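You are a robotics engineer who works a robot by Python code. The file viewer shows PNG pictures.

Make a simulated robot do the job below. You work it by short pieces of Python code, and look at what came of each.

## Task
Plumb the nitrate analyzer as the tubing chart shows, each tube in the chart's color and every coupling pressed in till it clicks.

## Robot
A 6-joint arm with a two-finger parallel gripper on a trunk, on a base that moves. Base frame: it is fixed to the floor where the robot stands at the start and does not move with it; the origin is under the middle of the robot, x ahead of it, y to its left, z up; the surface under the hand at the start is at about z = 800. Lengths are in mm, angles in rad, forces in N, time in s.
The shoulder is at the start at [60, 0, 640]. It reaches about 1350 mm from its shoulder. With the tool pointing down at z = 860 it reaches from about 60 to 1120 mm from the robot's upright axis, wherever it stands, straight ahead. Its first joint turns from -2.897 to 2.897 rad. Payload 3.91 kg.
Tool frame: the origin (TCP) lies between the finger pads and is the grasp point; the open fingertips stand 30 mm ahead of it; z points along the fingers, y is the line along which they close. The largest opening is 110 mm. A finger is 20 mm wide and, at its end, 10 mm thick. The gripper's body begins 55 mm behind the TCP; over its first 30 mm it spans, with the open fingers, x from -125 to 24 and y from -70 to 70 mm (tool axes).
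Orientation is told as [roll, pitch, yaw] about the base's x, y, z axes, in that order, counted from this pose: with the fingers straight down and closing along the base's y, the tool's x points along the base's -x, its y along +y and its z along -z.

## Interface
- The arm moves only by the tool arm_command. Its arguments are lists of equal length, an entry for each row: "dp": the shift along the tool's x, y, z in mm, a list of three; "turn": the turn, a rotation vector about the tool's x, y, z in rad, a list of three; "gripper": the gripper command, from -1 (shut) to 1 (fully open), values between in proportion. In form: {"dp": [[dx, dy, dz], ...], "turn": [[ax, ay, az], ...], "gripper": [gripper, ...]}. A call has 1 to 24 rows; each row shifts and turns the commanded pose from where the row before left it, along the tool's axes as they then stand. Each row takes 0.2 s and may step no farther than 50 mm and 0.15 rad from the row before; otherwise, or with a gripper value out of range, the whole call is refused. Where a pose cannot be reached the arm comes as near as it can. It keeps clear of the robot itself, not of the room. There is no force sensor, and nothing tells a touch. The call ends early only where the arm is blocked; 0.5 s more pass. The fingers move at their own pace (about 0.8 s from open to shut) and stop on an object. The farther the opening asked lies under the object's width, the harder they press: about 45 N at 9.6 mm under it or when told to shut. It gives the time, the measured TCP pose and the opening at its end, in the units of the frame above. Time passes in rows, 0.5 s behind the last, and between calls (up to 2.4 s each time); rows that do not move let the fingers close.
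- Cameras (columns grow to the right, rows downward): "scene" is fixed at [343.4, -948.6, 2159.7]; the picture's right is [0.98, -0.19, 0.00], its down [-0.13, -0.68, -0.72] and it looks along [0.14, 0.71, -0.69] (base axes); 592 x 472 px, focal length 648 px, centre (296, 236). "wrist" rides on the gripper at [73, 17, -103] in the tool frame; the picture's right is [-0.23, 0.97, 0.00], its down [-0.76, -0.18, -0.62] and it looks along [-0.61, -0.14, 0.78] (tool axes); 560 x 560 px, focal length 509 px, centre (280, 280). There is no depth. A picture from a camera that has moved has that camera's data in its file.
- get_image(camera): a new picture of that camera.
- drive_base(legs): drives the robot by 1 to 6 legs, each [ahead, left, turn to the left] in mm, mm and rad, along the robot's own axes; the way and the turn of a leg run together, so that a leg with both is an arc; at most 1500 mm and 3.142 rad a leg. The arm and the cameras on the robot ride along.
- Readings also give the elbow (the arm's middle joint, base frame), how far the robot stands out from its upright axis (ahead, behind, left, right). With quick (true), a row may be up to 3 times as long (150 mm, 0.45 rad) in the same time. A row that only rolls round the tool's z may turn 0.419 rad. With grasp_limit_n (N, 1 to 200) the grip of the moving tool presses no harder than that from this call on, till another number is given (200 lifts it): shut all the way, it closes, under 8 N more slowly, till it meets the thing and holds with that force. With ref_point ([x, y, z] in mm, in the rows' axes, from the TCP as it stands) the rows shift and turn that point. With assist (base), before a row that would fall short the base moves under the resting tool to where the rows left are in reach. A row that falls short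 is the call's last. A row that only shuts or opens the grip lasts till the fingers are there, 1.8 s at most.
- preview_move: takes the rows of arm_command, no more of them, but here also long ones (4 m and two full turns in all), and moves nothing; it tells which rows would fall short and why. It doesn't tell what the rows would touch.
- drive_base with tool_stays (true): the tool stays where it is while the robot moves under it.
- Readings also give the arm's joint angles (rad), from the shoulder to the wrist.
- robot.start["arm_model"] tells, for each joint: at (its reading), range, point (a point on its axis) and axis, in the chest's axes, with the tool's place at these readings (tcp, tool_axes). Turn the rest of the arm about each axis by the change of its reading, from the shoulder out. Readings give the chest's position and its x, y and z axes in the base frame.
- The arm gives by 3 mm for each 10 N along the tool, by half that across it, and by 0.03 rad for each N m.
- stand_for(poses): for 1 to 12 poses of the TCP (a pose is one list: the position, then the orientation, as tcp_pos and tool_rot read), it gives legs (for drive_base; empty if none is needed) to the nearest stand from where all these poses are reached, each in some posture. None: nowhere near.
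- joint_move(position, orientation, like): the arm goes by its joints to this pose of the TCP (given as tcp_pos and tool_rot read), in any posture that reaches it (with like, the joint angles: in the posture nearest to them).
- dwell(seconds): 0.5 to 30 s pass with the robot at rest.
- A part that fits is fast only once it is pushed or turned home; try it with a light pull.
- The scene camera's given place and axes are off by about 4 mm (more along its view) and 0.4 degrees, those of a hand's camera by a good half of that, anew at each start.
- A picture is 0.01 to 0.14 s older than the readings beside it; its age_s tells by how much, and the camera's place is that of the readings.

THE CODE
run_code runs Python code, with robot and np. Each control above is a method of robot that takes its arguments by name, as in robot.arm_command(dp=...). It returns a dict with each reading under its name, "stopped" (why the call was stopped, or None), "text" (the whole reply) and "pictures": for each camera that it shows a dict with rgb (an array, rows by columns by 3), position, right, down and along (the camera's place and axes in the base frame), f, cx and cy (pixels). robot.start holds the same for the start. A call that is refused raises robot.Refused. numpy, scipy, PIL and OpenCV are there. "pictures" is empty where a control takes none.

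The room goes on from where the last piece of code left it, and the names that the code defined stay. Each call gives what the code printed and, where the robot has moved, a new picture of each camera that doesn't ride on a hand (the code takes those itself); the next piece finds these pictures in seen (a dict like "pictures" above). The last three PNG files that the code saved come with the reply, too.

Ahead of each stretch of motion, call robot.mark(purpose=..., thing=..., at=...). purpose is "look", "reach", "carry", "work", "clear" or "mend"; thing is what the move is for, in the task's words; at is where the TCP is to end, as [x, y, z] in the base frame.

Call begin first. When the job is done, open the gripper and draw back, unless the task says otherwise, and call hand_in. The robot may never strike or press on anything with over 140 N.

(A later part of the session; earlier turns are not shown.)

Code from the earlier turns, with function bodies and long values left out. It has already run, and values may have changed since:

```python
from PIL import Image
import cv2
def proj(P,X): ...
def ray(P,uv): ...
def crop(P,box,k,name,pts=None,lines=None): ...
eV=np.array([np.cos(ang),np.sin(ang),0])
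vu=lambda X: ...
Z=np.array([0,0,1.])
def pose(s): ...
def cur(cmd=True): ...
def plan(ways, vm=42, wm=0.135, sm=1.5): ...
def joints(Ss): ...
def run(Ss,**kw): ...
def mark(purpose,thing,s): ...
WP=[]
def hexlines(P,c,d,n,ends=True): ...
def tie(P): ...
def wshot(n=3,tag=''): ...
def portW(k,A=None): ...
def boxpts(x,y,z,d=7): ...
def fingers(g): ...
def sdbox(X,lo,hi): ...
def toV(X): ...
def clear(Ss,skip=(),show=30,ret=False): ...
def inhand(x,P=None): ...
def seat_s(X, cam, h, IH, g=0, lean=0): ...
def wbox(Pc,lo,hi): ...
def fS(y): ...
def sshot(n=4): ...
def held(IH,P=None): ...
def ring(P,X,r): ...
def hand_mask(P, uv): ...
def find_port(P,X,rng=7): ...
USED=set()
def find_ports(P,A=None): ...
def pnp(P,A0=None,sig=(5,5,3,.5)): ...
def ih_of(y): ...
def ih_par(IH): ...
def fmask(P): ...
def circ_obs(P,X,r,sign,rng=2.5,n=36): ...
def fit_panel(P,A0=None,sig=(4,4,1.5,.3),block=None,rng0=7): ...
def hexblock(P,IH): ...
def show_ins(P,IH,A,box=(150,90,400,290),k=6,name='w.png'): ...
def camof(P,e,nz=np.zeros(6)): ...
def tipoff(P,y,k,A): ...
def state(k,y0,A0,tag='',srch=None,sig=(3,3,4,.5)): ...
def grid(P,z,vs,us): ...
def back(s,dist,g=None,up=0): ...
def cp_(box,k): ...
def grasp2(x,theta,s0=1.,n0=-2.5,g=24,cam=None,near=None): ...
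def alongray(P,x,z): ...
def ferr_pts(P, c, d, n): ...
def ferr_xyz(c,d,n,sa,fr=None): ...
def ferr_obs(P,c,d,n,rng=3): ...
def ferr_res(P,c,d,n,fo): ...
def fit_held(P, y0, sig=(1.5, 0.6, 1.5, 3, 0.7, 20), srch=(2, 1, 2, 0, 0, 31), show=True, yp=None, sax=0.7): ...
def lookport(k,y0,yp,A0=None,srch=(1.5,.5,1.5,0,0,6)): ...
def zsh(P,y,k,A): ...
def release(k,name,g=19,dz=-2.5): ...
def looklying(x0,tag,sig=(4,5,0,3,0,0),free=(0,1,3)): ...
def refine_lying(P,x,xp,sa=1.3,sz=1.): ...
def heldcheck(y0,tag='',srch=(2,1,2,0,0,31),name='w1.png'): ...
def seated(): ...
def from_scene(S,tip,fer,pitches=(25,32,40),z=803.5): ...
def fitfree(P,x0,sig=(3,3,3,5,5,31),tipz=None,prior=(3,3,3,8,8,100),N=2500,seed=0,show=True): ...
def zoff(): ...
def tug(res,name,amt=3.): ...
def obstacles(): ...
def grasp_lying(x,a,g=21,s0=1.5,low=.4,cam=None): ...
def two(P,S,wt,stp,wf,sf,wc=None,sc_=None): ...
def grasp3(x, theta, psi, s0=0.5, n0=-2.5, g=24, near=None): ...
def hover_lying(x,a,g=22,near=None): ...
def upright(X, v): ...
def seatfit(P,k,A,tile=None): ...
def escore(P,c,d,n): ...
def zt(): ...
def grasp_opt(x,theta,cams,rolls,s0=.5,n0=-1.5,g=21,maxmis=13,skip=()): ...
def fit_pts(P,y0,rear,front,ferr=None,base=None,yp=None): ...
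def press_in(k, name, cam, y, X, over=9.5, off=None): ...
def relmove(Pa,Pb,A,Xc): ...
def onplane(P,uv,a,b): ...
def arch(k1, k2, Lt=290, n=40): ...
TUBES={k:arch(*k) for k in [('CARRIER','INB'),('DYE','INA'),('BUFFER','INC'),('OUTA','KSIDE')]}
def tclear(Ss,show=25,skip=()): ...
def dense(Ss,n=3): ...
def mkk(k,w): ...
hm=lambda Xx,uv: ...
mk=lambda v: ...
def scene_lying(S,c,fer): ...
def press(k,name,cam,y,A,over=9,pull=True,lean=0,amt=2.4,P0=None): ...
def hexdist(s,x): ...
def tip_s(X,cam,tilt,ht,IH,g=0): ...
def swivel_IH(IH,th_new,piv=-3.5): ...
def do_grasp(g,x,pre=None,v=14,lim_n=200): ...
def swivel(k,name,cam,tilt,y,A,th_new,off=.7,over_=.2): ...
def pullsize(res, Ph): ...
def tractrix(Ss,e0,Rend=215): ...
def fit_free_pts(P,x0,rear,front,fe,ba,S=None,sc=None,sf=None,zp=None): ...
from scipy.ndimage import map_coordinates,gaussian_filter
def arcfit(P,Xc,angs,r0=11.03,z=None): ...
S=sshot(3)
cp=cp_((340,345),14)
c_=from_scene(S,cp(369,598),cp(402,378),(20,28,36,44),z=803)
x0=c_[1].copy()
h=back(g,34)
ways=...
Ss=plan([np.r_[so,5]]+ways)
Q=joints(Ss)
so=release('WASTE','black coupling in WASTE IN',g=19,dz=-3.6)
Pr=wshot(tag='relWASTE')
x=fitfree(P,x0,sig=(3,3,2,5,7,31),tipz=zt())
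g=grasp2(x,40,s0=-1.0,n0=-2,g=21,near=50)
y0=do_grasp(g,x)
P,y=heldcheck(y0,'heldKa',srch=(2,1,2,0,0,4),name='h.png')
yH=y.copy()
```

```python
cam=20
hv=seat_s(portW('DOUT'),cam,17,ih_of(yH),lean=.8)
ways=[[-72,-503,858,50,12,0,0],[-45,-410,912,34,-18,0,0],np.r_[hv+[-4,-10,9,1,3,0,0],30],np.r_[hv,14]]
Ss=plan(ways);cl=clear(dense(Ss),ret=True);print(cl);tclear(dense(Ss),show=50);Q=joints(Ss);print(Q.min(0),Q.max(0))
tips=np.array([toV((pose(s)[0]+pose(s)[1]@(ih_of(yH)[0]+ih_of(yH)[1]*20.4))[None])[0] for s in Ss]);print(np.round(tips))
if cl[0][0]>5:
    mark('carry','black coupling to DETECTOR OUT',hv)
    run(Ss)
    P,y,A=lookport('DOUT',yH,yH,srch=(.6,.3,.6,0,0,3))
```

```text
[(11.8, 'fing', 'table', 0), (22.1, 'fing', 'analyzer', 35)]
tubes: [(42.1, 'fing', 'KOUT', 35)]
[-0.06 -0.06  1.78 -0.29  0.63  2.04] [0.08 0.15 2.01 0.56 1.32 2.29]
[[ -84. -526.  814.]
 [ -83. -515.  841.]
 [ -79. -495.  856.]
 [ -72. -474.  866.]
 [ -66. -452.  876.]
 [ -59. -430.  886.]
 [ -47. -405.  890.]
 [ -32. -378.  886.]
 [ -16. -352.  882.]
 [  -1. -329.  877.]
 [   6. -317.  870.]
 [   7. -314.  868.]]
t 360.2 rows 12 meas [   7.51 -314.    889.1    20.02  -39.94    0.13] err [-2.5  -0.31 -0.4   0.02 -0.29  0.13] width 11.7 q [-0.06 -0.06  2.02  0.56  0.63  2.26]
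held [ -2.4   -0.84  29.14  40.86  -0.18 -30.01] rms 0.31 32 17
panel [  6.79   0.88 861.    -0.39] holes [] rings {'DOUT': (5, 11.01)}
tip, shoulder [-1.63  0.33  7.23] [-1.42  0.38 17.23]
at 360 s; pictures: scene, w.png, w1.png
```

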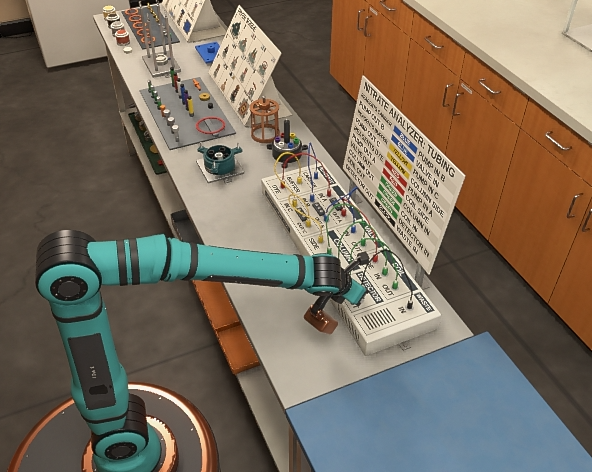

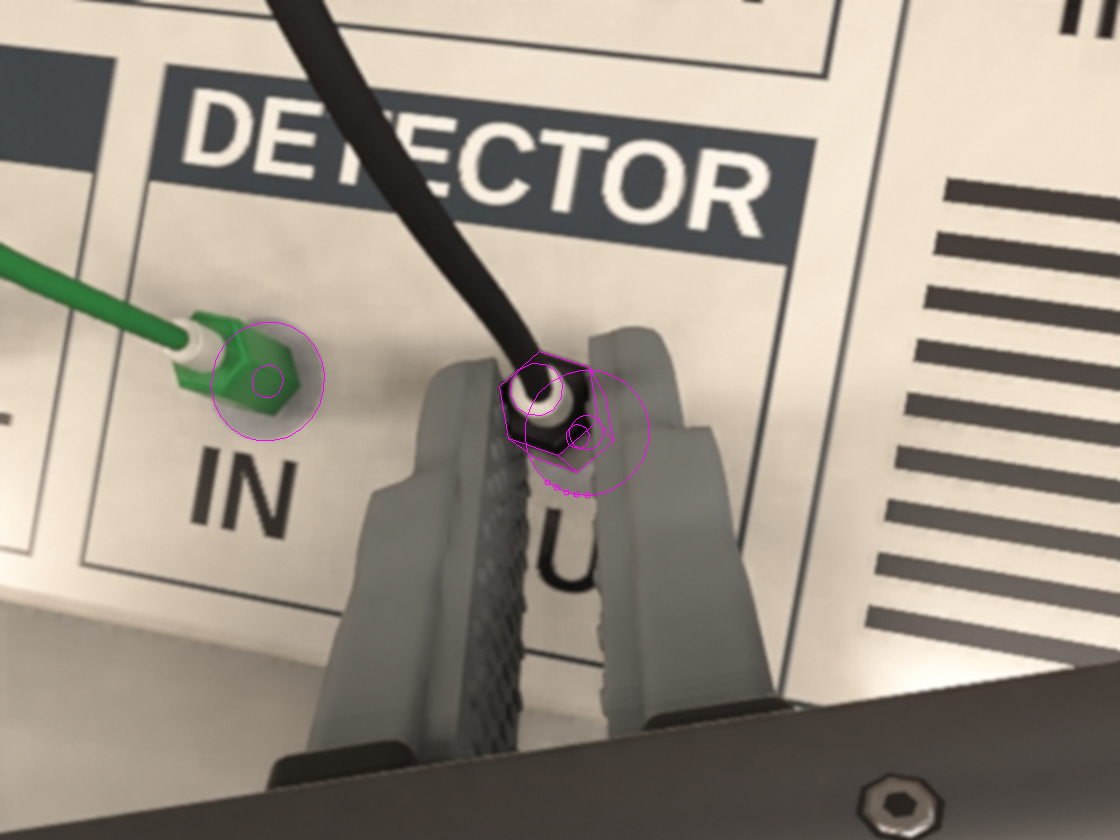

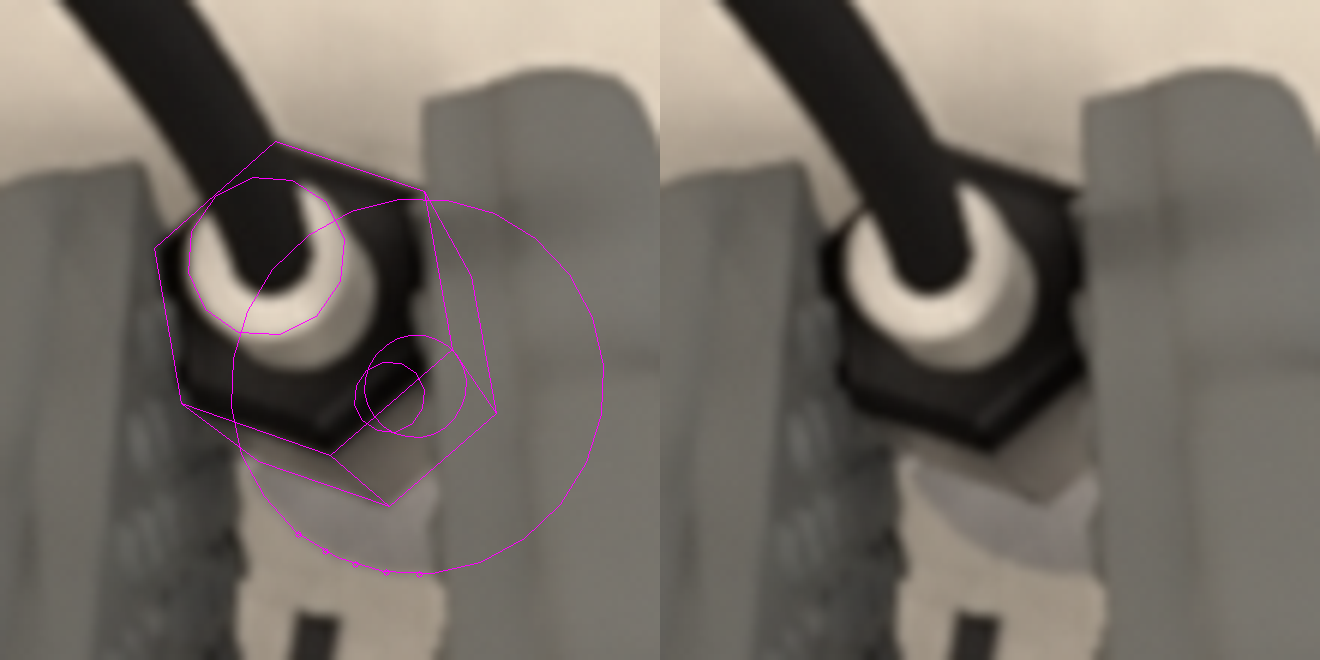

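```python
Phov=P;yH=y.copy();A_DOUT=A.copy()
res=press('DOUT','black coupling in DETECTOR OUT',cam,yH,A,over=9.5,lean=.8,amt=3.0)
if 'P2' in res: print(pullsize(res,Phov))
print(np.round(cur(),2))
```

```text
t 361.6 rows 6 meas [   8.9  -313.84  870.25   19.83  -41.25   -0.09] err [-2.45  0.24  6.53 -0.17 -1.19 -0.09] width 11.7 q [-0.06 -0.05  2.05  0.63  0.58  2.19]
held [ -2.44  -0.75  28.9   41.66  -0.01 -29.4 ] rms 0.26 34 18
panel [  6.79   0.88 854.12  -0.39] holes [] rings {}
PRESSED give by reading 6.9, by picture 6.9; shoulder -2.6 by picture [ -0.53  -0.31 -11.53] [-0.27 -0.22 -1.54]
t 362.5 rows 3 meas [   8.72 -314.39  872.31   19.93  -40.28   -0.04] err [-2.63 -0.3  -1.28 -0.07 -0.22 -0.04] width 11.7 q [-0.06 -0.05  2.04  0.6   0.6   2.22]
PULLED: hand held down by 1.0, moved [ 0.04 -0.    0.05 -0.27  0.97  0.06]
[ 0.44  0.31 -1.83 -0.1   0.05 -0.05]
[  11.35 -314.09  873.59   20.    -40.06    0.      0.  ]
at 362 s; pictures: scene, w.png
```

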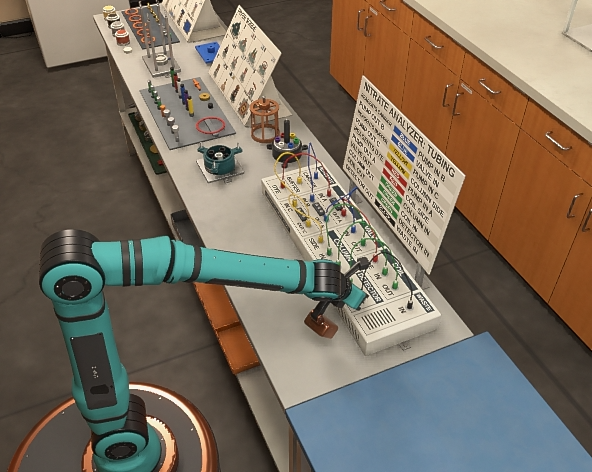

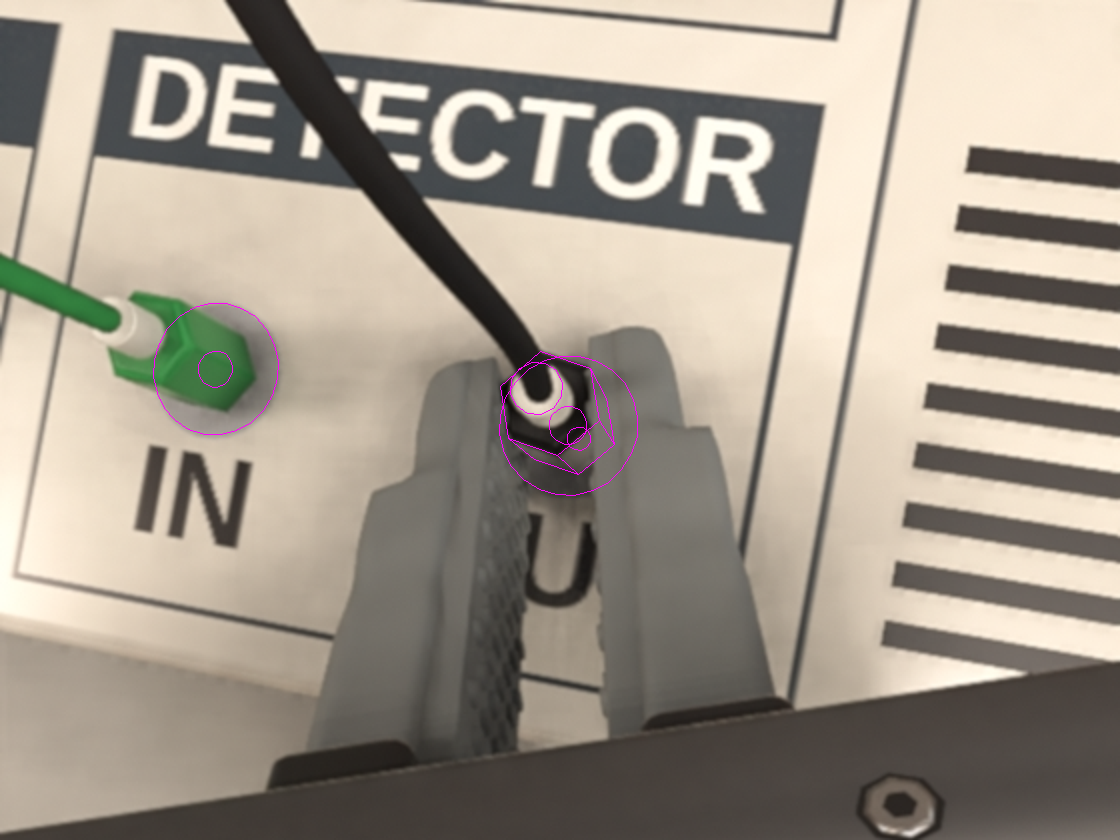

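```python
tug(res,'black coupling in DETECTOR OUT',4.0);print(pullsize(res,Phov))
P2=res['P2'];y2=fit_held(P2,res['y1'],srch=None,yp=res['y1'])
```

```text
t 363.1 rows 2 meas [   8.63 -314.28  872.29   19.95  -40.22   -0.09] err [-2.72 -0.2  -2.3  -0.05 -0.16 -0.09] width 11.7 q [-0.06 -0.05  2.04  0.59  0.59  2.23]
PULLED: hand held down by 2.0, moved [ 0.07  0.01  0.14 -0.41  1.19  0.01]
[ 0.45  0.31 -2.73 -0.23  0.28 -0.1 ]
held [ -2.37  -0.72  28.81  41.56  -0.01 -29.54] rms 0.3 36 18
at 363 s; pictures: scene
```

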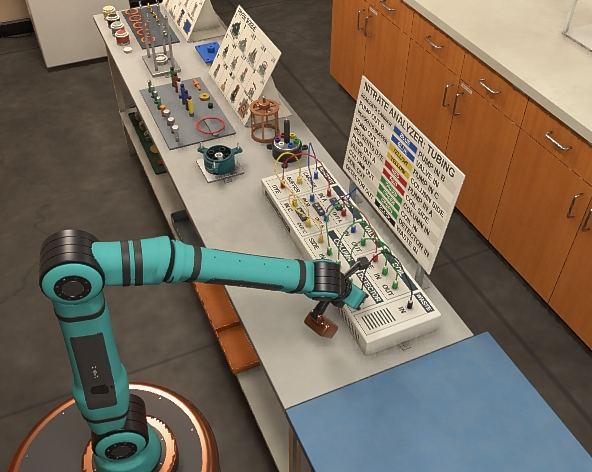

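```python
USED.add('DOUT');seated();TUBES[('DOUT','WASTE')]=arch('DOUT','WASTE')
so=cur();so[2]-=3.2;so[6]=19
ways=[np.r_[back(so,22),14],np.r_[back(so,55,22,6),30],[-110,-350,950,20,-30,0,70],[-215,-365,965,20,-18,0,108]]
Ss=plan([np.r_[so,5]]+ways);clear(dense(Ss));tclear(dense(Ss),show=40);Q=joints(Ss);print(Q.min(0),Q.max(0))
so=release('DOUT','black coupling in DETECTOR OUT',g=19,dz=-3.2)
Pr=wshot(tag='relDOUT')
mark('clear','black coupling in DETECTOR OUT',np.array(ways[-1],float))
run(plan(ways))
a_=crop(Pr,(40,80,410,300),3,'r.png')
S=sshot(8);crop(S,(250,135,450,365),6,'s.png')
```

```text
clear: [(-3.5, 'fing', 'DOUT', 3), (6.0, 'fing', 'analyzer', 2)]
tubes: [(4.9, 'fing', 'DOUT', 2), (35.5, 'palm', 'DOUT', 1)]
[-0.06 -0.34  2.02  0.2   0.6   2.23] [ 0.06 -0.05  2.04  0.59  1.19  2.45]
t 364.8 rows 2 meas [   8.42 -314.66  871.81   19.88  -40.28    0.17] err [-2.93 -0.58  0.42 -0.12 -0.22  0.17] width 18.6 q [-0.06 -0.05  2.04  0.61  0.6   2.22]
t 367.2 rows 10 meas [-221.7  -365.4   965.53   19.83  -18.39    0.27] err [-6.7  -0.4   0.53 -0.17 -0.39  0.27] width 108.2 q [ 0.07 -0.35  2.05  0.21  1.19  2.45]
at 367 s; pictures: scene, r.png, s.png
```

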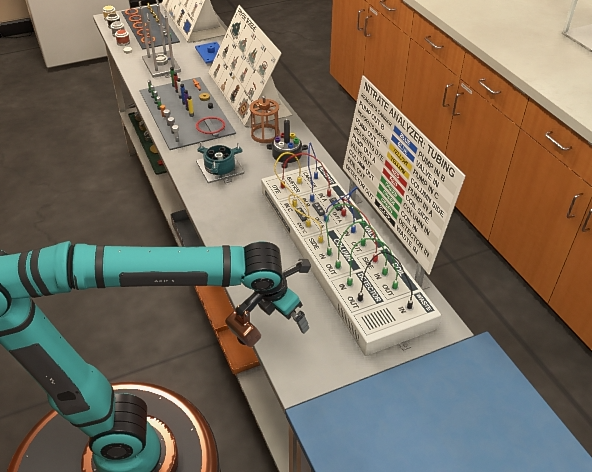

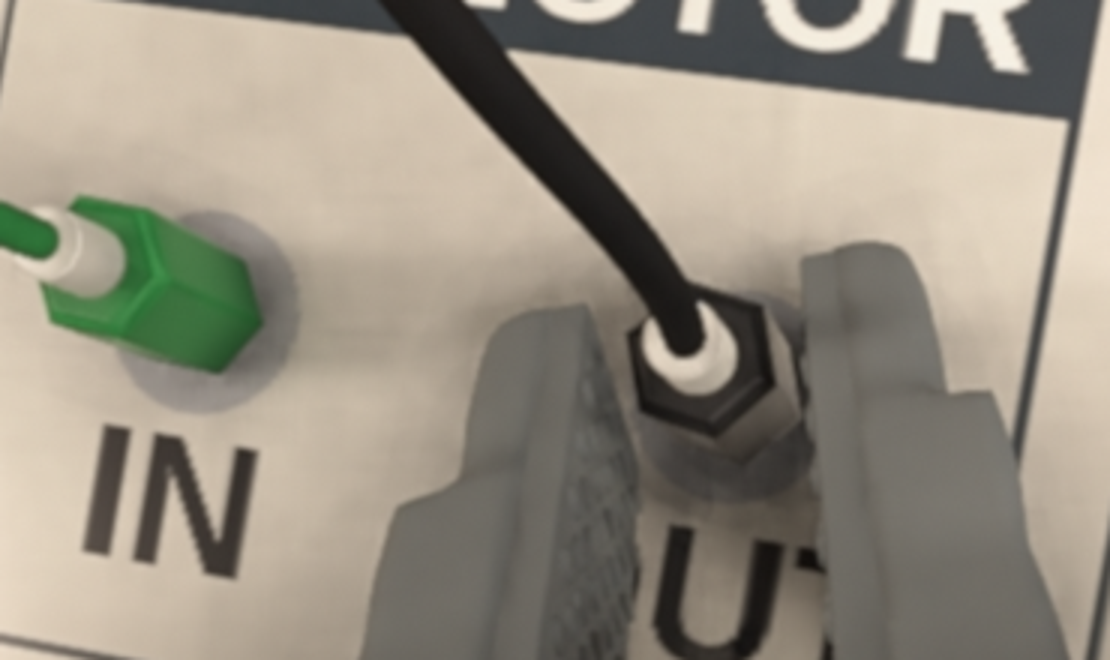

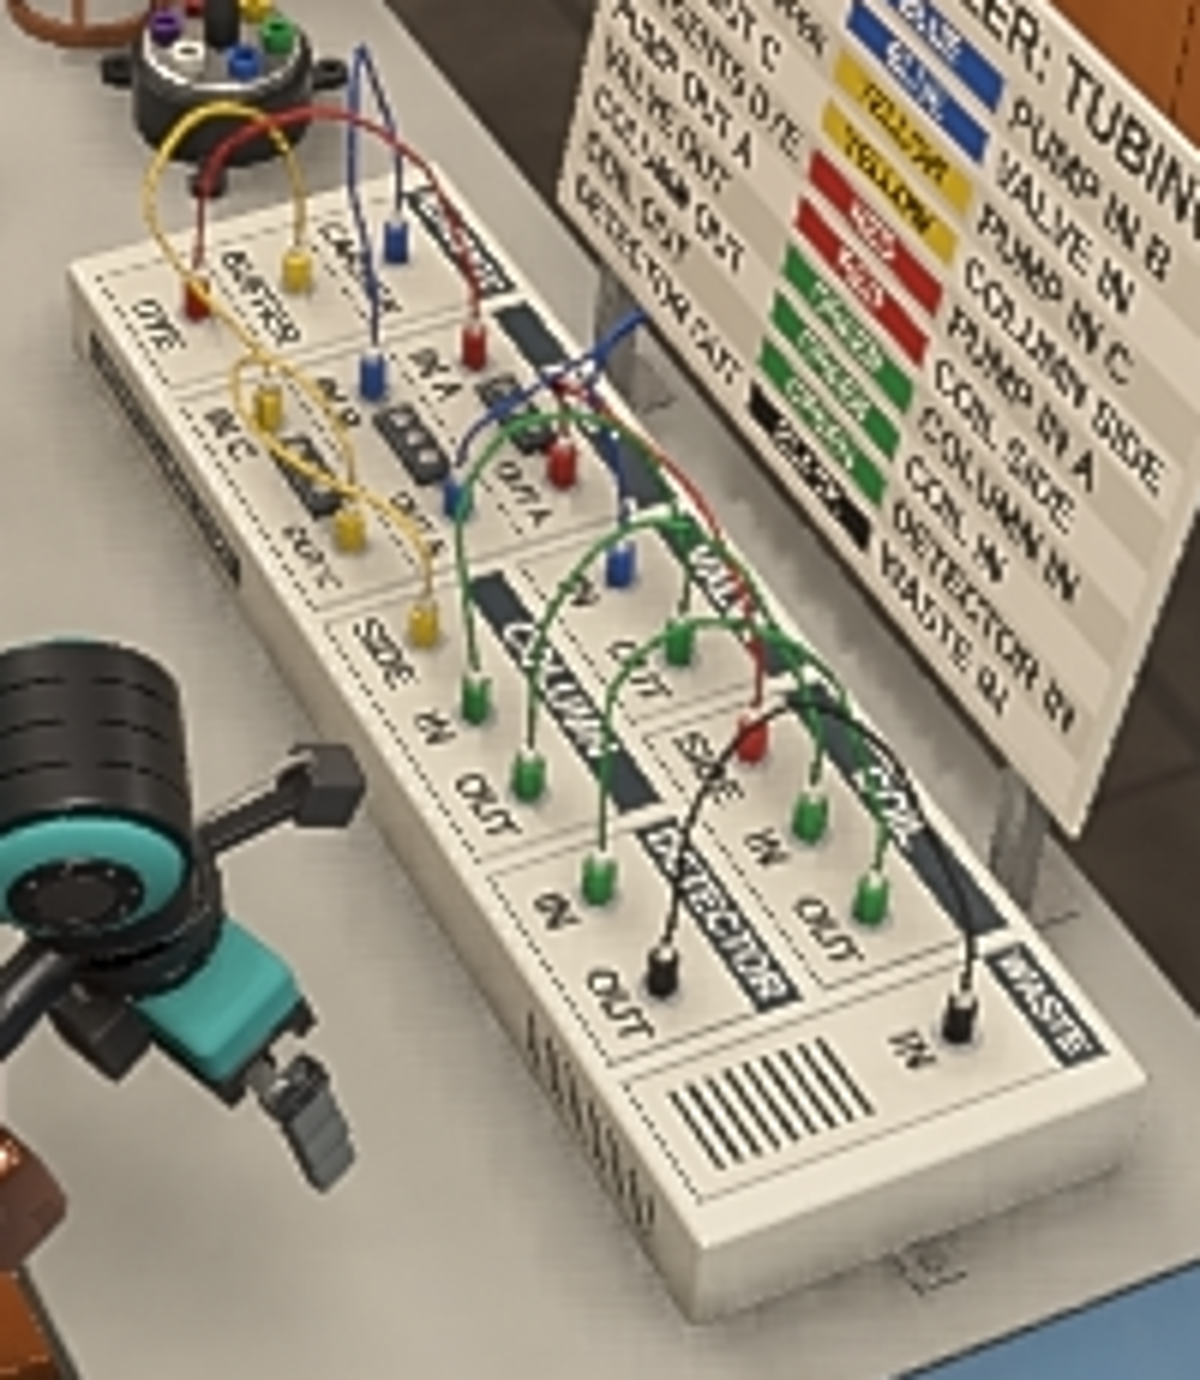

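```python
S0=robot.start['pictures']['scene']['rgb'].astype(float);S1=S['rgb'].astype(float)
d=np.abs(cv2.GaussianBlur(S0,(0,0),.8)-cv2.GaussianBlur(S1*S0.mean()/S1.mean(),(0,0),.8)).max(-1)
Image.fromarray(np.hstack([S0.astype(np.uint8),np.repeat(np.clip(d*4,0,255)[...,None],3,-1).astype(np.uint8)])).resize((1776,708),Image.BICUBIC).save('d.png')
# seat heights in the fixed camera: overlay of a seated coupling at each port
L_=[]
for k in USED: L_+=hexlines(S,*upright(portW(k),[0,0,0,0]),ends=False)[:0]+[proj(S,np.array([portW(k)+Z*20.8+eV*9,portW(k)+Z*20.8+eV*14])),proj(S,np.array([portW(k)+Z*20.8-eV*9,portW(k)+Z*20.8-eV*14]))]
im=S['rgb'].astype(float)
rows_=[]
for k in sorted(USED,key=lambda k:-vu(portW(k))[1]):
    X=portW(k);zz=np.arange(-16,40,.5);prof=[]
    for z in zz:
        uv=proj(S,X+Z*z);prof.append([np.mean([map_coordinates(im[...,c],[[uv[1]],[uv[0]+dx]],order=1)[0] for dx in(-1,0,1)]) for c in range(3)])
    prof=np.array(prof);ref=prof[(zz>4)&(zz<14)].mean(0);dist=np.linalg.norm(prof-ref,axis=1);i0=np.argmin(abs(zz-9))
    lo=dist[:i0].max();hi=dist[i0:].max()
    a=zz[:i0][np.where(dist[:i0]>.5*lo)[0][-1]];b=zz[i0:][np.where(dist[i0:]>.5*hi)[0][0]];print('%-8s body from %.1f to %.1f, middle %.1f'%(k,a,b,(a+b)/2))
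print([p['tag'] for p in WP][-70:])
```

```text
DYE      body from -6.5 to 17.0, middle 5.2
BUFFER   body from -7.0 to 15.5, middle 4.2
CARRIER  body from -5.0 to 21.5, middle 8.2
INC      body from -8.0 to 23.5, middle 7.8
INB      body from -7.0 to 22.5, middle 7.8
INA      body from -6.0 to 19.5, middle 6.8
OUTC     body from -7.5 to 20.0, middle 6.2
OUTB     body from -7.0 to 19.5, middle 6.2
OUTA     body from -7.0 to 21.0, middle 7.0
CSIDE    body from -8.5 to 20.5, middle 6.0
VIN      body from -7.0 to 17.5, middle 5.2
CIN      body from -8.5 to 20.0, middle 5.8
VOUT     body from -7.0 to 21.5, middle 7.2
COUT     body from -9.5 to 20.0, middle 5.2
KSIDE    body from -7.0 to 22.0, middle 7.5
DIN      body from -8.5 to 20.0, middle 5.8
KIN      body from -7.5 to 21.0, middle 6.8
DOUT     body from -8.0 to 18.0, middle 5.0
KOUT     body from -8.0 to 18.0, middle 5.0
WASTE    body from -7.5 to 18.0, middle 5.2
['hovOUTC', 'pressOUTC', 'pullOUTC', 'OUTCshut', 'OUTCpress2', 'lookY2a', 'lowY2a', 'heldY2a', 'heldY2a2', 'hovCSIDE', 'hovCSIDE', 'hovCSIDE2', 'midCSIDE', 'mid2CSIDE', 'CSIDEshut', 'CSIDEpress', 'CSIDEpull', 'CSIDEshut2', 'hovCSIDE', 'hovCSIDE3', 'pressCSIDE', 'pullCSIDE', 'CSIDEpress3', 'hovG2b', 'heldG2b', 'hovVOUT', 'pressVOUT', 'pullVOUT', 'hovG2a', 'heldG2a', 'hovCIN', 'pressCIN', 'pullCIN', 'hovG3b', 'heldG3b', 'hovKIN', 'pressKIN', 'pullKIN', 'hovG3a', 'heldG3a', 'hovCOUT', 'pressCOUT', 'pullCOUT', 'hovG1b', 'heldG1b', 'hovKOUT', 'pressKOUT', 'pullKOUT', 'pullKOUT', 'relKOUT', 'hovG1b', 'heldG1b', 'hovDIN', 'pressDIN', 'pullDIN', 'relDIN', 'hovKb', 'heldKb', 'hangK', 'hovWASTE', 'pressWASTE', 'pullWASTE', 'relWASTE', 'hovKa', 'heldKa', 'hovDOUT', 'pressDOUT', 'pullDOUT', 'pullDOUT', 'relDOUT']
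at 367 s; pictures: d.png
```

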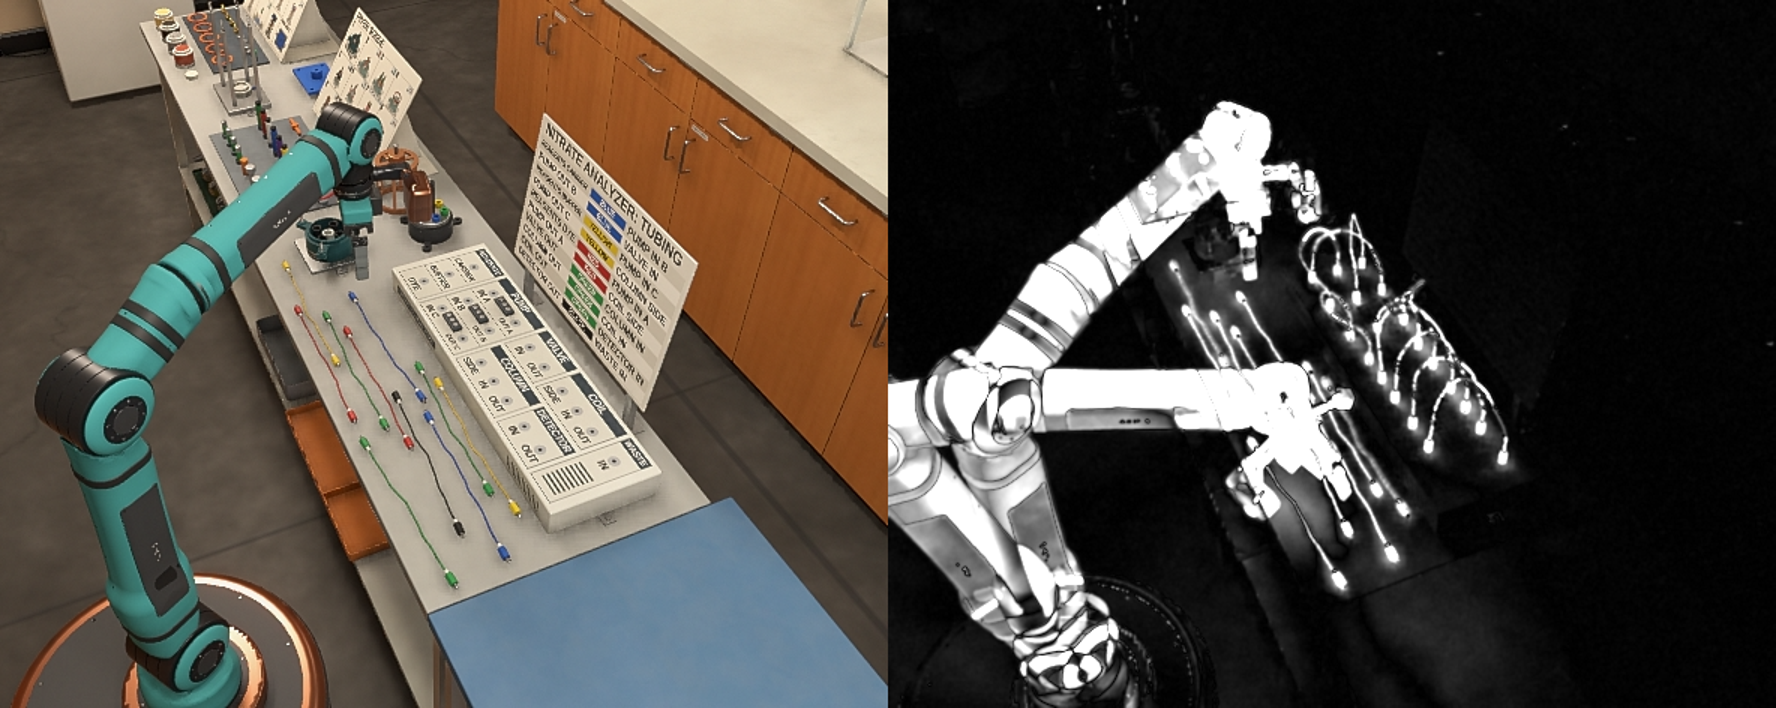

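```python
tags=[p['tag'] for p in WP]
last={}
for k in USED:
    idx=[i for i,t in enumerate(tags) if k in t and ('press' in t or 'pull' in t) and not (k=='OUTC' and 'COUT' in t)]
    last[k]=max(idx) if idx else None
print({k:(v,tags[v] if v is not None else None) for k,v in last.items()})
tiles=[];names=[]
for k in sorted(USED,key=lambda k:-vu(portW(k))[1]):
    if last[k] is None: continue
    best=None
    for i in range(last[k]+1,len(WP)):
        Q=WP[i]
        if not (Q['tag'].startswith('hov') or Q['tag'].startswith('rel') or Q['tag'].startswith('look')): continue
        X=portW(k);uv=proj(Q,np.array([X,X+Z*25]))
        if (X-Q['position'])@Q['along']<30: continue
        if uv.min()<22 or uv.max()>538 or hand_mask(Q,uv).any(): continue
        dist=np.linalg.norm(X-Q['position']);obl=np.arccos(-ray(Q,uv[0])[2]);sc=np.sin(obl)/dist
        if dist<330 and (best is None or sc>best[0]): best=(sc,i)
    if best is None: print(k,'not seen later');continue
    try:
        t=seatfit(WP[best[1]],k,None);t=np.array(t)[:360,:360].copy();cv2.putText(t,k,(5,25),0,.9,(255,0,0),2);tiles.append(t)
    except Exception as e: print(k,'ERR',e)
while len(tiles)%5: tiles.append(np.zeros_like(tiles[0]))
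Image.fromarray(np.vstack([np.hstack(tiles[i:i+5]) for i in range(0,len(tiles),5)])).save('t.png')
```

```text
{'OUTA': (49, 'pullOUTA'), 'CSIDE': (128, 'CSIDEpress3'), 'DIN': (160, 'pullDIN'), 'COUT': (148, 'pullCOUT'), 'CARRIER': (18, 'pull2CARRIER'), 'OUTC': (110, 'OUTCpress2'), 'INC': (39, 'pullINC'), 'DOUT': (174, 'pullDOUT'), 'KOUT': (154, 'pullKOUT'), 'KSIDE': (59, 'pullKSIDE'), 'CIN': (138, 'pullCIN'), 'OUTB': (95, 'pullOUTB'), 'WASTE': (167, 'pullWASTE'), 'INA': (23, 'pullINA'), 'KIN': (143, 'pullKIN'), 'VIN': (102, 'pullVIN'), 'VOUT': (133, 'pullVOUT'), 'BUFFER': (33, 'pullBUFFER'), 'DYE': (28, 'pullDYE'), 'INB': (85, 'pullINBz')}
DYE      in hovBUFFER    height -0.2 lean (1.6,-0.1) ring pts 36 shift [0.14 1.87] view 16 deg edges 73
BUFFER   in hovCARRIER2  height -2.0 lean (-1.4,-2.1) ring pts 17 shift [ 0.45 -0.07] view 72 deg edges 50
CARRIER  in hovCARRIER2  height -3.1 lean (0.3,-4.1) ring pts 15 shift [-0.08  0.84] view 74 deg edges 43
INC      in hovOUTC      height 0.3 lean (-0.7,5.4) ring pts 42 shift [-1.47 -1.32] view 42 deg edges 67
INB      in hovCARRIER2  height -2.8 lean (1.2,0.8) ring pts 2 shift [0. 0.] view 79 deg edges 22
INA      in hovINB2      height 0.8 lean (-0.6,-0.0) ring pts 35 shift [-0.53 -0.93] view 13 deg edges 75
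OUTC     in hovCSIDE2    height 0.5 lean (-1.4,3.1) ring pts 51 shift [ 0.03 -0.97] view 42 deg edges 63
OUTB     in hovOUTC      height 0.2 lean (-1.6,-1.1) ring pts 41 shift [-1.63 -1.1 ] view 29 deg edges 82
OUTA     in hovVIN       height 1.0 lean (0.7,-1.6) ring pts 51 shift [ 0.43 -0.33] view 28 deg edges 90
CSIDE    in hovCIN       height 0.8 lean (-0.3,-0.4) ring pts 40 shift [ 0.71 -0.14] view 27 deg edges 69
VIN      in hovVOUT      height 0.8 lean (-1.5,-1.9) ring pts 38 shift [0.47 0.02] view 25 deg edges 58
CIN      in hovCOUT      height 0.8 lean (0.1,0.8) ring pts 51 shift [ 1.64 -0.43] view 26 deg edges 70
VOUT not seen later
COUT     in relDIN       height 0.8 lean (0.7,1.6) ring pts 36 shift [2.07 0.14] view 32 deg edges 73
KSIDE    in hovKIN       height 1.1 lean (1.3,-2.1) ring pts 27 shift [2.   0.77] view 23 deg edges 75
DIN      in relDOUT      height 0.7 lean (1.2,1.9) ring pts 48 shift [ 1.43 -0.23] view 29 deg edges 69
KIN      in relKOUT      height 0.3 lean (4.7,0.9) ring pts 33 shift [1.17 0.63] view 25 deg edges 46
DOUT     in relDOUT      height 1.9 lean (4.4,-1.0) ring pts 1 shift [0. 0.] view 11 deg edges 48
KOUT     in relKOUT      height -1.3 lean (-1.9,1.2) ring pts 7 shift [0. 0.] view 8 deg edges 28
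WASTE    in relWASTE     height 3.2 lean (-1.4,-3.3) ring pts 4 shift [0. 0.] view 13 deg edges 43
at 367 s; pictures: t.png
```

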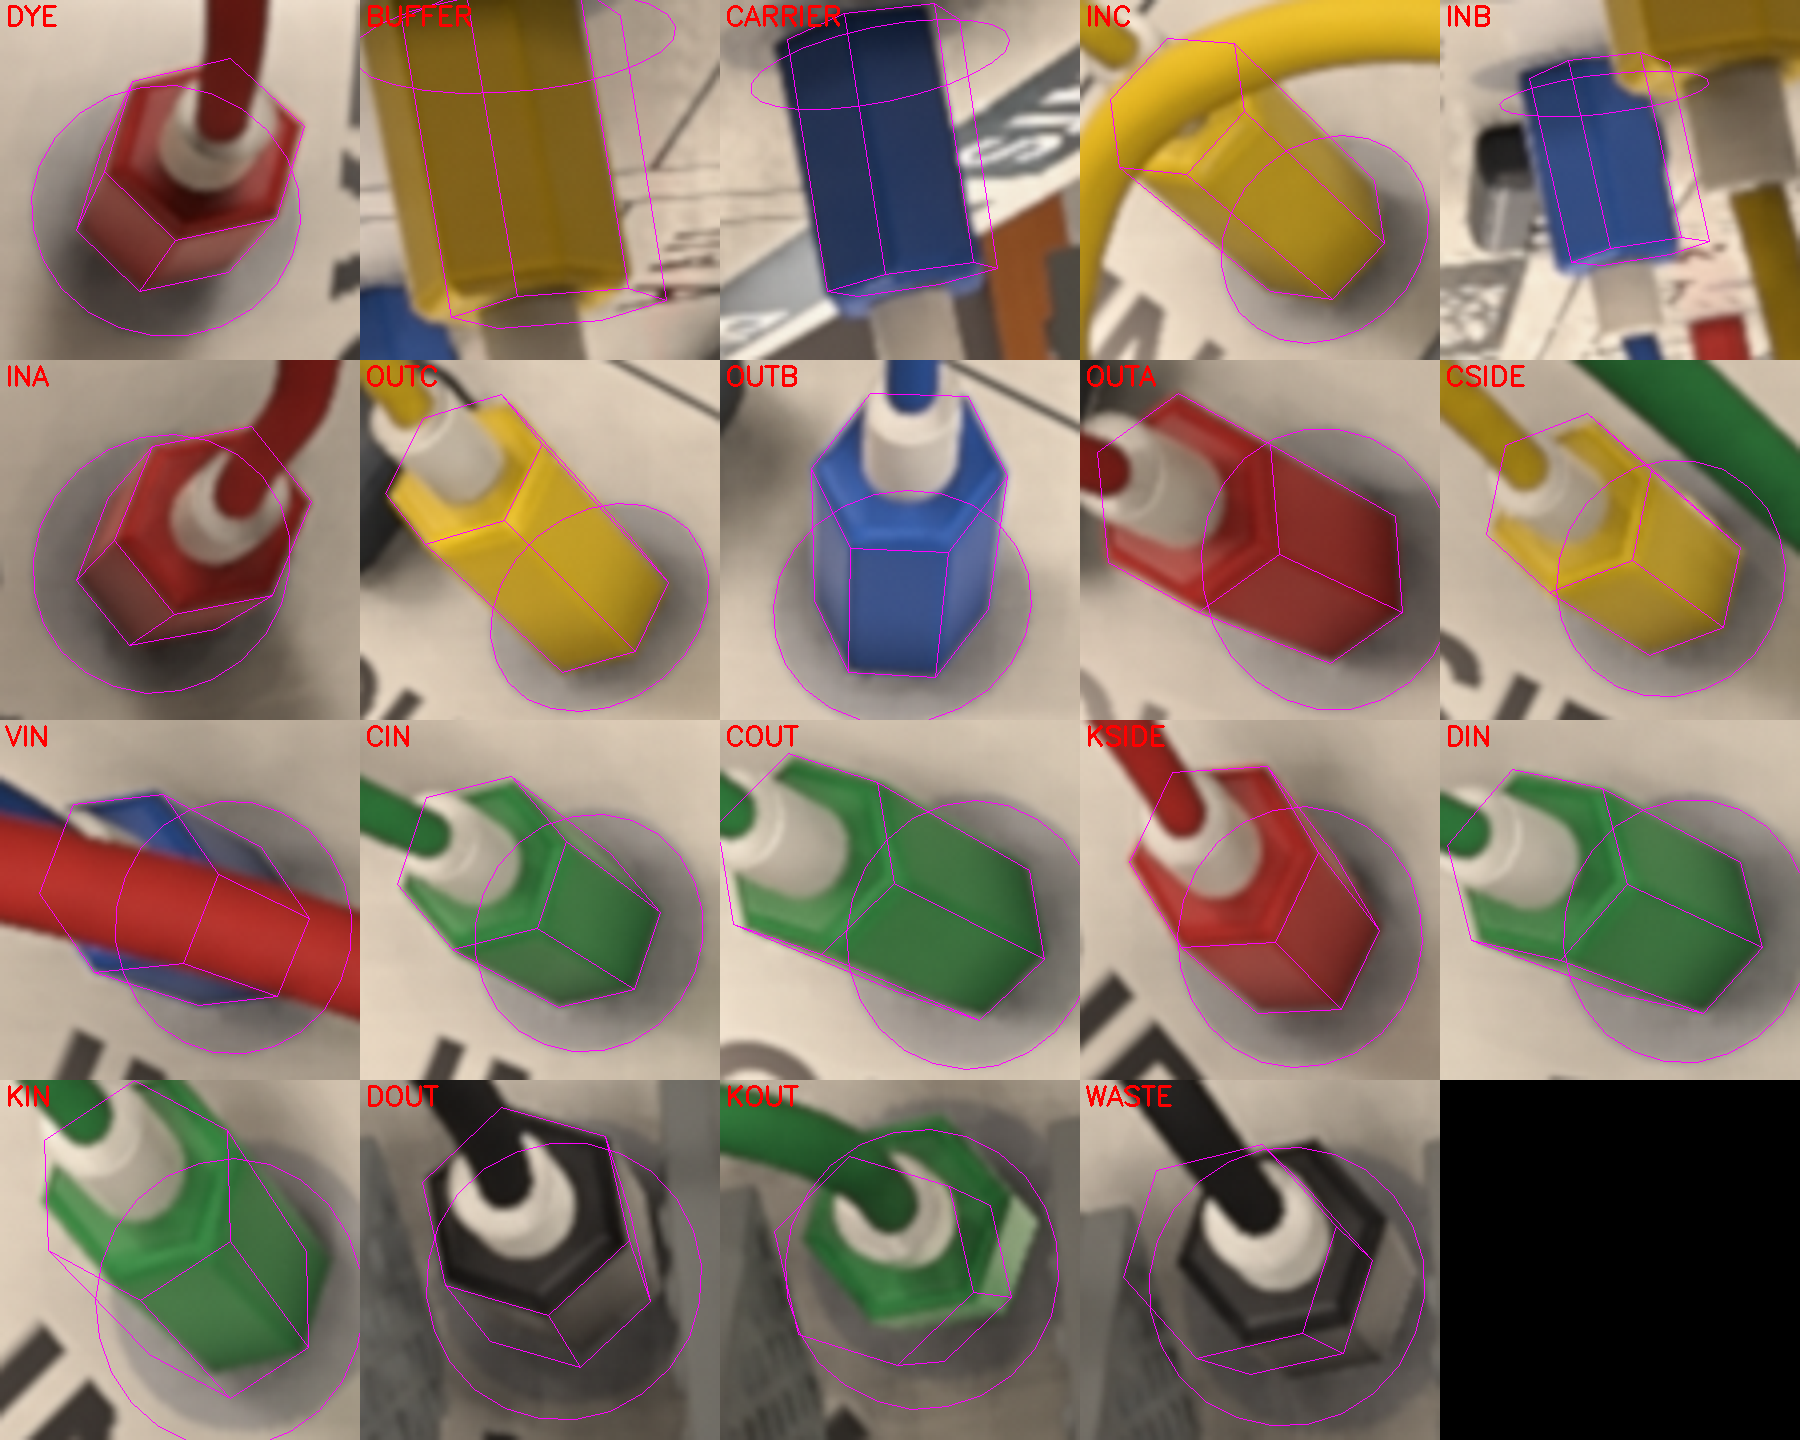

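```python
print(list(enumerate(tags))[60:130])
for i in list(range(85,93))+list(range(107,112))+list(range(125,130)):
    Q=WP[i];print(i,Q['tag'],np.round(toV(np.array(Q['cp'])[None])[0],1) if np.ndim(Q['cp'])==1 and len(Q['cp'])==3 else Q['cp'])
```

```text
[(60, 'hovINB2'), (61, 'INBopen'), (62, 'INBshut'), (63, 'INBpull'), (64, 'INBpull2'), (65, 'inbnow'), (66, 'inbpull3'), (67, 'inbup'), (68, 'inbp4'), (69, 'inbp0'), (70, 'inbp-3'), (71, 'inbp-6'), (72, 'inbp-9'), (73, 'inbpullF'), (74, 'inbpullG'), (75, 'inbup2'), (76, 'inbq2'), (77, 'inbq-1'), (78, 'inbq-2'), (79, 'inbq-4'), (80, 'inbq-5'), (81, 'inbq-12'), (82, 'inbpullH'), (83, 'inbpullI'), (84, 'pressINBz'), (85, 'pullINBz'), (86, 'hovCARRIER2'), (87, 'CARopen'), (88, 'CARshut'), (89, 'CARpress'), (90, 'CARpull'), (91, 'hovB2b'), (92, 'heldB2b'), (93, 'hovOUTB'), (94, 'pressOUTB'), (95, 'pullOUTB'), (96, 'hovB2a'), (97, 'atB2a'), (98, 'heldB2a'), (99, 'hovVIN'), (100, 'hovVIN'), (101, 'pressVIN'), (102, 'pullVIN'), (103, 'hovY2b'), (104, 'heldY2b'), (105, 'hovOUTC'), (106, 'hovOUTC'), (107, 'pressOUTC'), (108, 'pullOUTC'), (109, 'OUTCshut'), (110, 'OUTCpress2'), (111, 'lookY2a'), (112, 'lowY2a'), (113, 'heldY2a'), (114, 'heldY2a2'), (115, 'hovCSIDE'), (116, 'hovCSIDE'), (117, 'hovCSIDE2'), (118, 'midCSIDE'), (119, 'mid2CSIDE'), (120, 'CSIDEshut'), (121, 'CSIDEpress'), (122, 'CSIDEpull'), (123, 'CSIDEshut2'), (124, 'hovCSIDE'), (125, 'hovCSIDE3'), (126, 'pressCSIDE'), (127, 'pullCSIDE'), (128, 'CSIDEpress3'), (129, 'hovG2b')]
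85 pullINBz [ 65.1  85.3 896.9]
86 hovCARRIER2 [ 96.6 233.1 908.3]
87 CARopen [109.4 216.5 887.5]
88 CARshut [108.6 217.1 887.5]
89 CARpress [108.6 217.1 880.7]
90 CARpull [108.6 217.1 888.9]
91 hovB2b [-126.9 -421.7  851.6]
92 heldB2b [-126.1 -426.4  825.6]
107 pressOUTC [-12.2 -16.9 880.2]
108 pullOUTC [-12.2 -16.9 889.2]
109 OUTCshut [-12.2 -16.9 890. ]
110 OUTCpress2 [-12.2 -16.9 883.5]
111 lookY2a [-66.7 -32.1 944.8]
125 hovCSIDE3 [ -7.5 -88.9 913.3]
126 pressCSIDE [ -6.8 -89.4 889.7]
127 pullCSIDE [ -6.8 -89.4 897.7]
128 CSIDEpress3 [ -6.8 -89.4 887. ]
129 hovG2b [ -98.1 -247.9  851.2]
at 367 s; pictures: none, as the robot has not moved
```

```python
pairs=[]
for k in sorted(USED,key=lambda k:-vu(portW(k))[1]):
    if k=='CARRIER': a,b=89,90
    else:
        b=max(i for i,t in enumerate(tags) if k in t and 'pull' in t)
        a=max(i for i,t in enumerate(tags[:b]) if k in t and 'press' in t)
    Pa,Pb=WP[a],WP[b];dz=Pb['cp'][2]-Pa['cp'][2]
    A_=np.array([7.5,1,861-dz+2.5,-.4])
    print('%-8s %-12s -> %-12s command up %.1f, hand moved'%(k,tags[a],tags[b],dz),np.round(relmove(Pa,Pb,A_,portW(k,A_))[:3],2))
```

```text
DYE      pressDYE     -> pullDYE      command up 11.9, hand moved [ 0.07 -0.01  0.06]
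BUFFER   pressBUFFER  -> pullBUFFER   command up 12.0, hand moved [ 0.01 -0.02 -0.05]
CARRIER  CARpress     -> CARpull      command up 8.2, hand moved [ 0.01 -0.08 -0.19]
INC      pressINC     -> pullINC      command up 11.1, hand moved [ 0.16  0.03 -0.07]
INB      pressINBz    -> pullINBz     command up 11.1, hand moved [ 0.04  0.04 -0.01]
INA      pressINA     -> pullINA      command up 13.2, hand moved [ 0.23  0.04 -0.11]
OUTC     pressOUTC    -> pullOUTC     command up 9.0, hand moved [ 0.06  0.03 -0.03]
OUTB     pressOUTB    -> pullOUTB     command up 9.6, hand moved [ 0.09  0.06 -0.09]
OUTA     pressOUTA    -> pullOUTA     command up 10.7, hand moved [ 0.04  0.09 -0.07]
CSIDE    pressCSIDE   -> pullCSIDE    command up 8.0, hand moved [-0.05 -0.08 -0.01]
VIN      pressVIN     -> pullVIN      command up 11.0, hand moved [ 0.06  0.02 -0.05]
CIN      pressCIN     -> pullCIN      command up 9.9, hand moved [ 0.13 -0.04 -0.06]
VOUT     pressVOUT    -> pullVOUT     command up 10.9, hand moved [ 0.11 -0.02 -0.11]
COUT     pressCOUT    -> pullCOUT     command up 10.5, hand moved [0.05 0.   0.  ]
KSIDE    pressKSIDE   -> pullKSIDE    command up 13.1, hand moved [0.06 0.04 0.01]
DIN      pressDIN     -> pullDIN      command up 8.8, hand moved [0.07 0.03 0.07]
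KIN      pressKIN     -> pullKIN      command up 10.0, hand moved [0.05 0.05 0.07]
DOUT     pressDOUT    -> pullDOUT     command up 10.9, hand moved [0.07 0.01 0.13]
KOUT     pressKOUT    -> pullKOUT     command up 12.1, hand moved [-0.02 -0.08  0.08]
WASTE    pressWASTE   -> pullWASTE    command up 11.0, hand moved [ 0.07  0.04 -0.03]
at 367 s; pictures: none, as the robot has not moved
```

```python
for k in sorted(USED,key=lambda k:-vu(portW(k))[1]):
    if k in('CARRIER','INB'): continue
    b=max(i for i,t in enumerate(tags) if k in t and 'pull' in t)
    a=max(i for i,t in enumerate(tags[:b]) if t.startswith('hov'+k))
    r_=pullsize(dict(A=np.array([7.5,1,861.5,-.4]),P2=WP[b],k=k),WP[a])
    print('%-8s %-12s -> %-12s'%(k,tags[a],tags[b]),np.round(r_[:3],2))
for a,b,k in((108,110,'OUTC'),(127,128,'CSIDE'),(107,110,'OUTC'),(126,128,'CSIDE')):
    A_=np.array([7.5,1,861-(897.7-WP[a]['cp'][2] if k=='CSIDE' else 889.2-WP[a]['cp'][2])+2,-.4]);print(tags[a],tags[b],np.round(relmove(WP[a],WP[b],A_,portW(k,A_)),2))
ims=[crop(WP[i],(200,110,360,270),3,'t.png') for i in(107,108,109,110,126,127,128)];ims.append(np.zeros_like(ims[0]))
Image.fromarray(np.vstack([np.hstack(ims[:4]),np.hstack(ims[4:])])).save('t.png')
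```

```text
DYE      hovDYE       -> pullDYE      [ 0.01 -0.23 -2.75]
BUFFER   hovBUFFER    -> pullBUFFER   [-0.49 -0.53 -2.2 ]
INC      hovINC       -> pullINC      [-0.05  0.08 -2.63]
INA      hovINA       -> pullINA      [ 0.18  0.05 -4.01]
OUTC     hovOUTC      -> pullOUTC     [-0.2  -0.6  -3.96]
OUTB     hovOUTB      -> pullOUTB     [-0.01 -0.13 -2.73]
OUTA     hovOUTA      -> pullOUTA     [-0.26  0.08 -2.84]
CSIDE    hovCSIDE3    -> pullCSIDE    [ 0.21  0.1  -1.57]
VIN      hovVIN       -> pullVIN      [ 0.05 -0.03 -2.71]
CIN      hovCIN       -> pullCIN      [ 0.15 -0.26 -1.72]
VOUT     hovVOUT      -> pullVOUT     [-0.42 -0.35 -0.99]
COUT     hovCOUT      -> pullCOUT     [ 0.51  0.14 -2.41]
KSIDE    hovKSIDE     -> pullKSIDE    [ 0.25 -0.31 -3.16]
DIN      hovDIN       -> pullDIN      [ 0.47  0.18 -2.46]
KIN      hovKIN       -> pullKIN      [ 0.14  0.06 -2.14]
DOUT     hovDOUT      -> pullDOUT     [ 0.45  0.31 -2.68]
KOUT     hovKOUT      -> pullKOUT     [ 0.2  -0.36 -2.33]
WASTE    hovWASTE     -> pullWASTE    [ 0.08 -0.15 -2.94]
pullOUTC OUTCpress2 [-0.47  0.1   1.85  0.77 -0.56  0.07]
pullCSIDE CSIDEpress3 [ 0.21  0.1  -0.04  0.78 -0.88  0.  ]
pressOUTC OUTCpress2 [-0.35  0.18  1.85  0.16  0.36  0.07]
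pressCSIDE CSIDEpress3 [ 0.16  0.02 -0.05  0.23 -0.18 -0.02]
at 367 s; pictures: t.png
```

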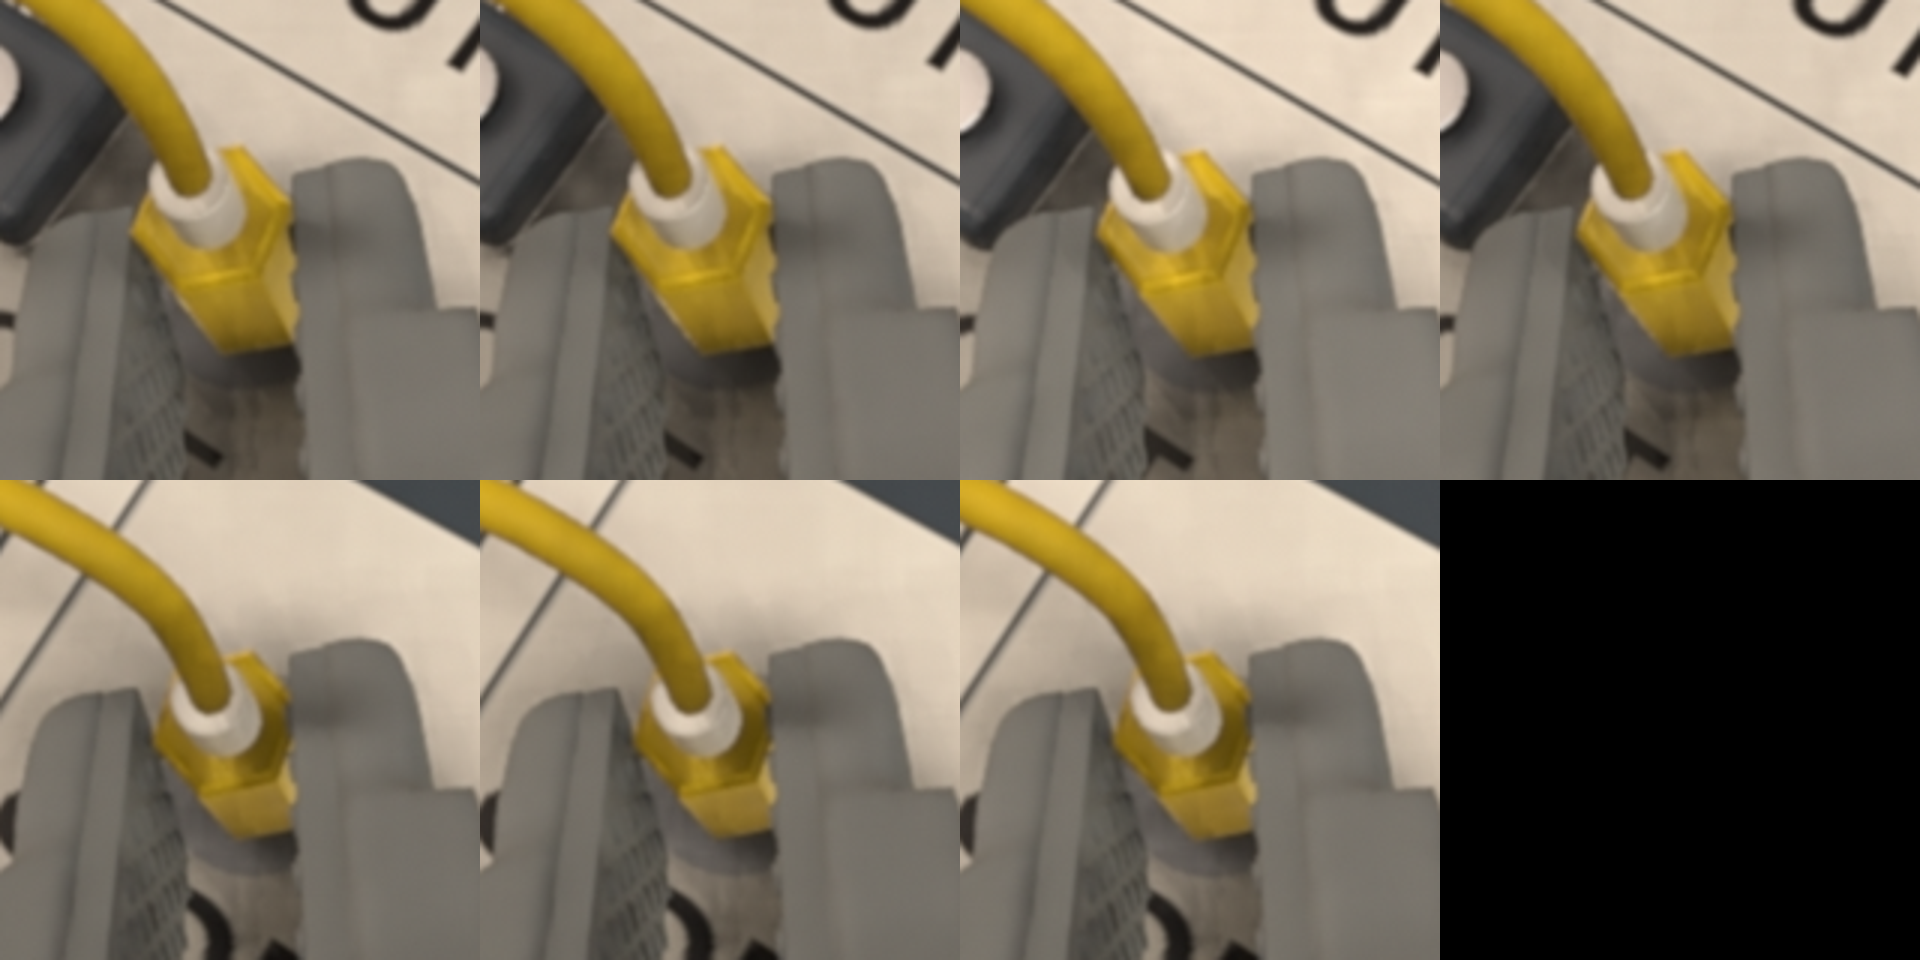

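Request:
hand_in()

```text
Handed in.
```

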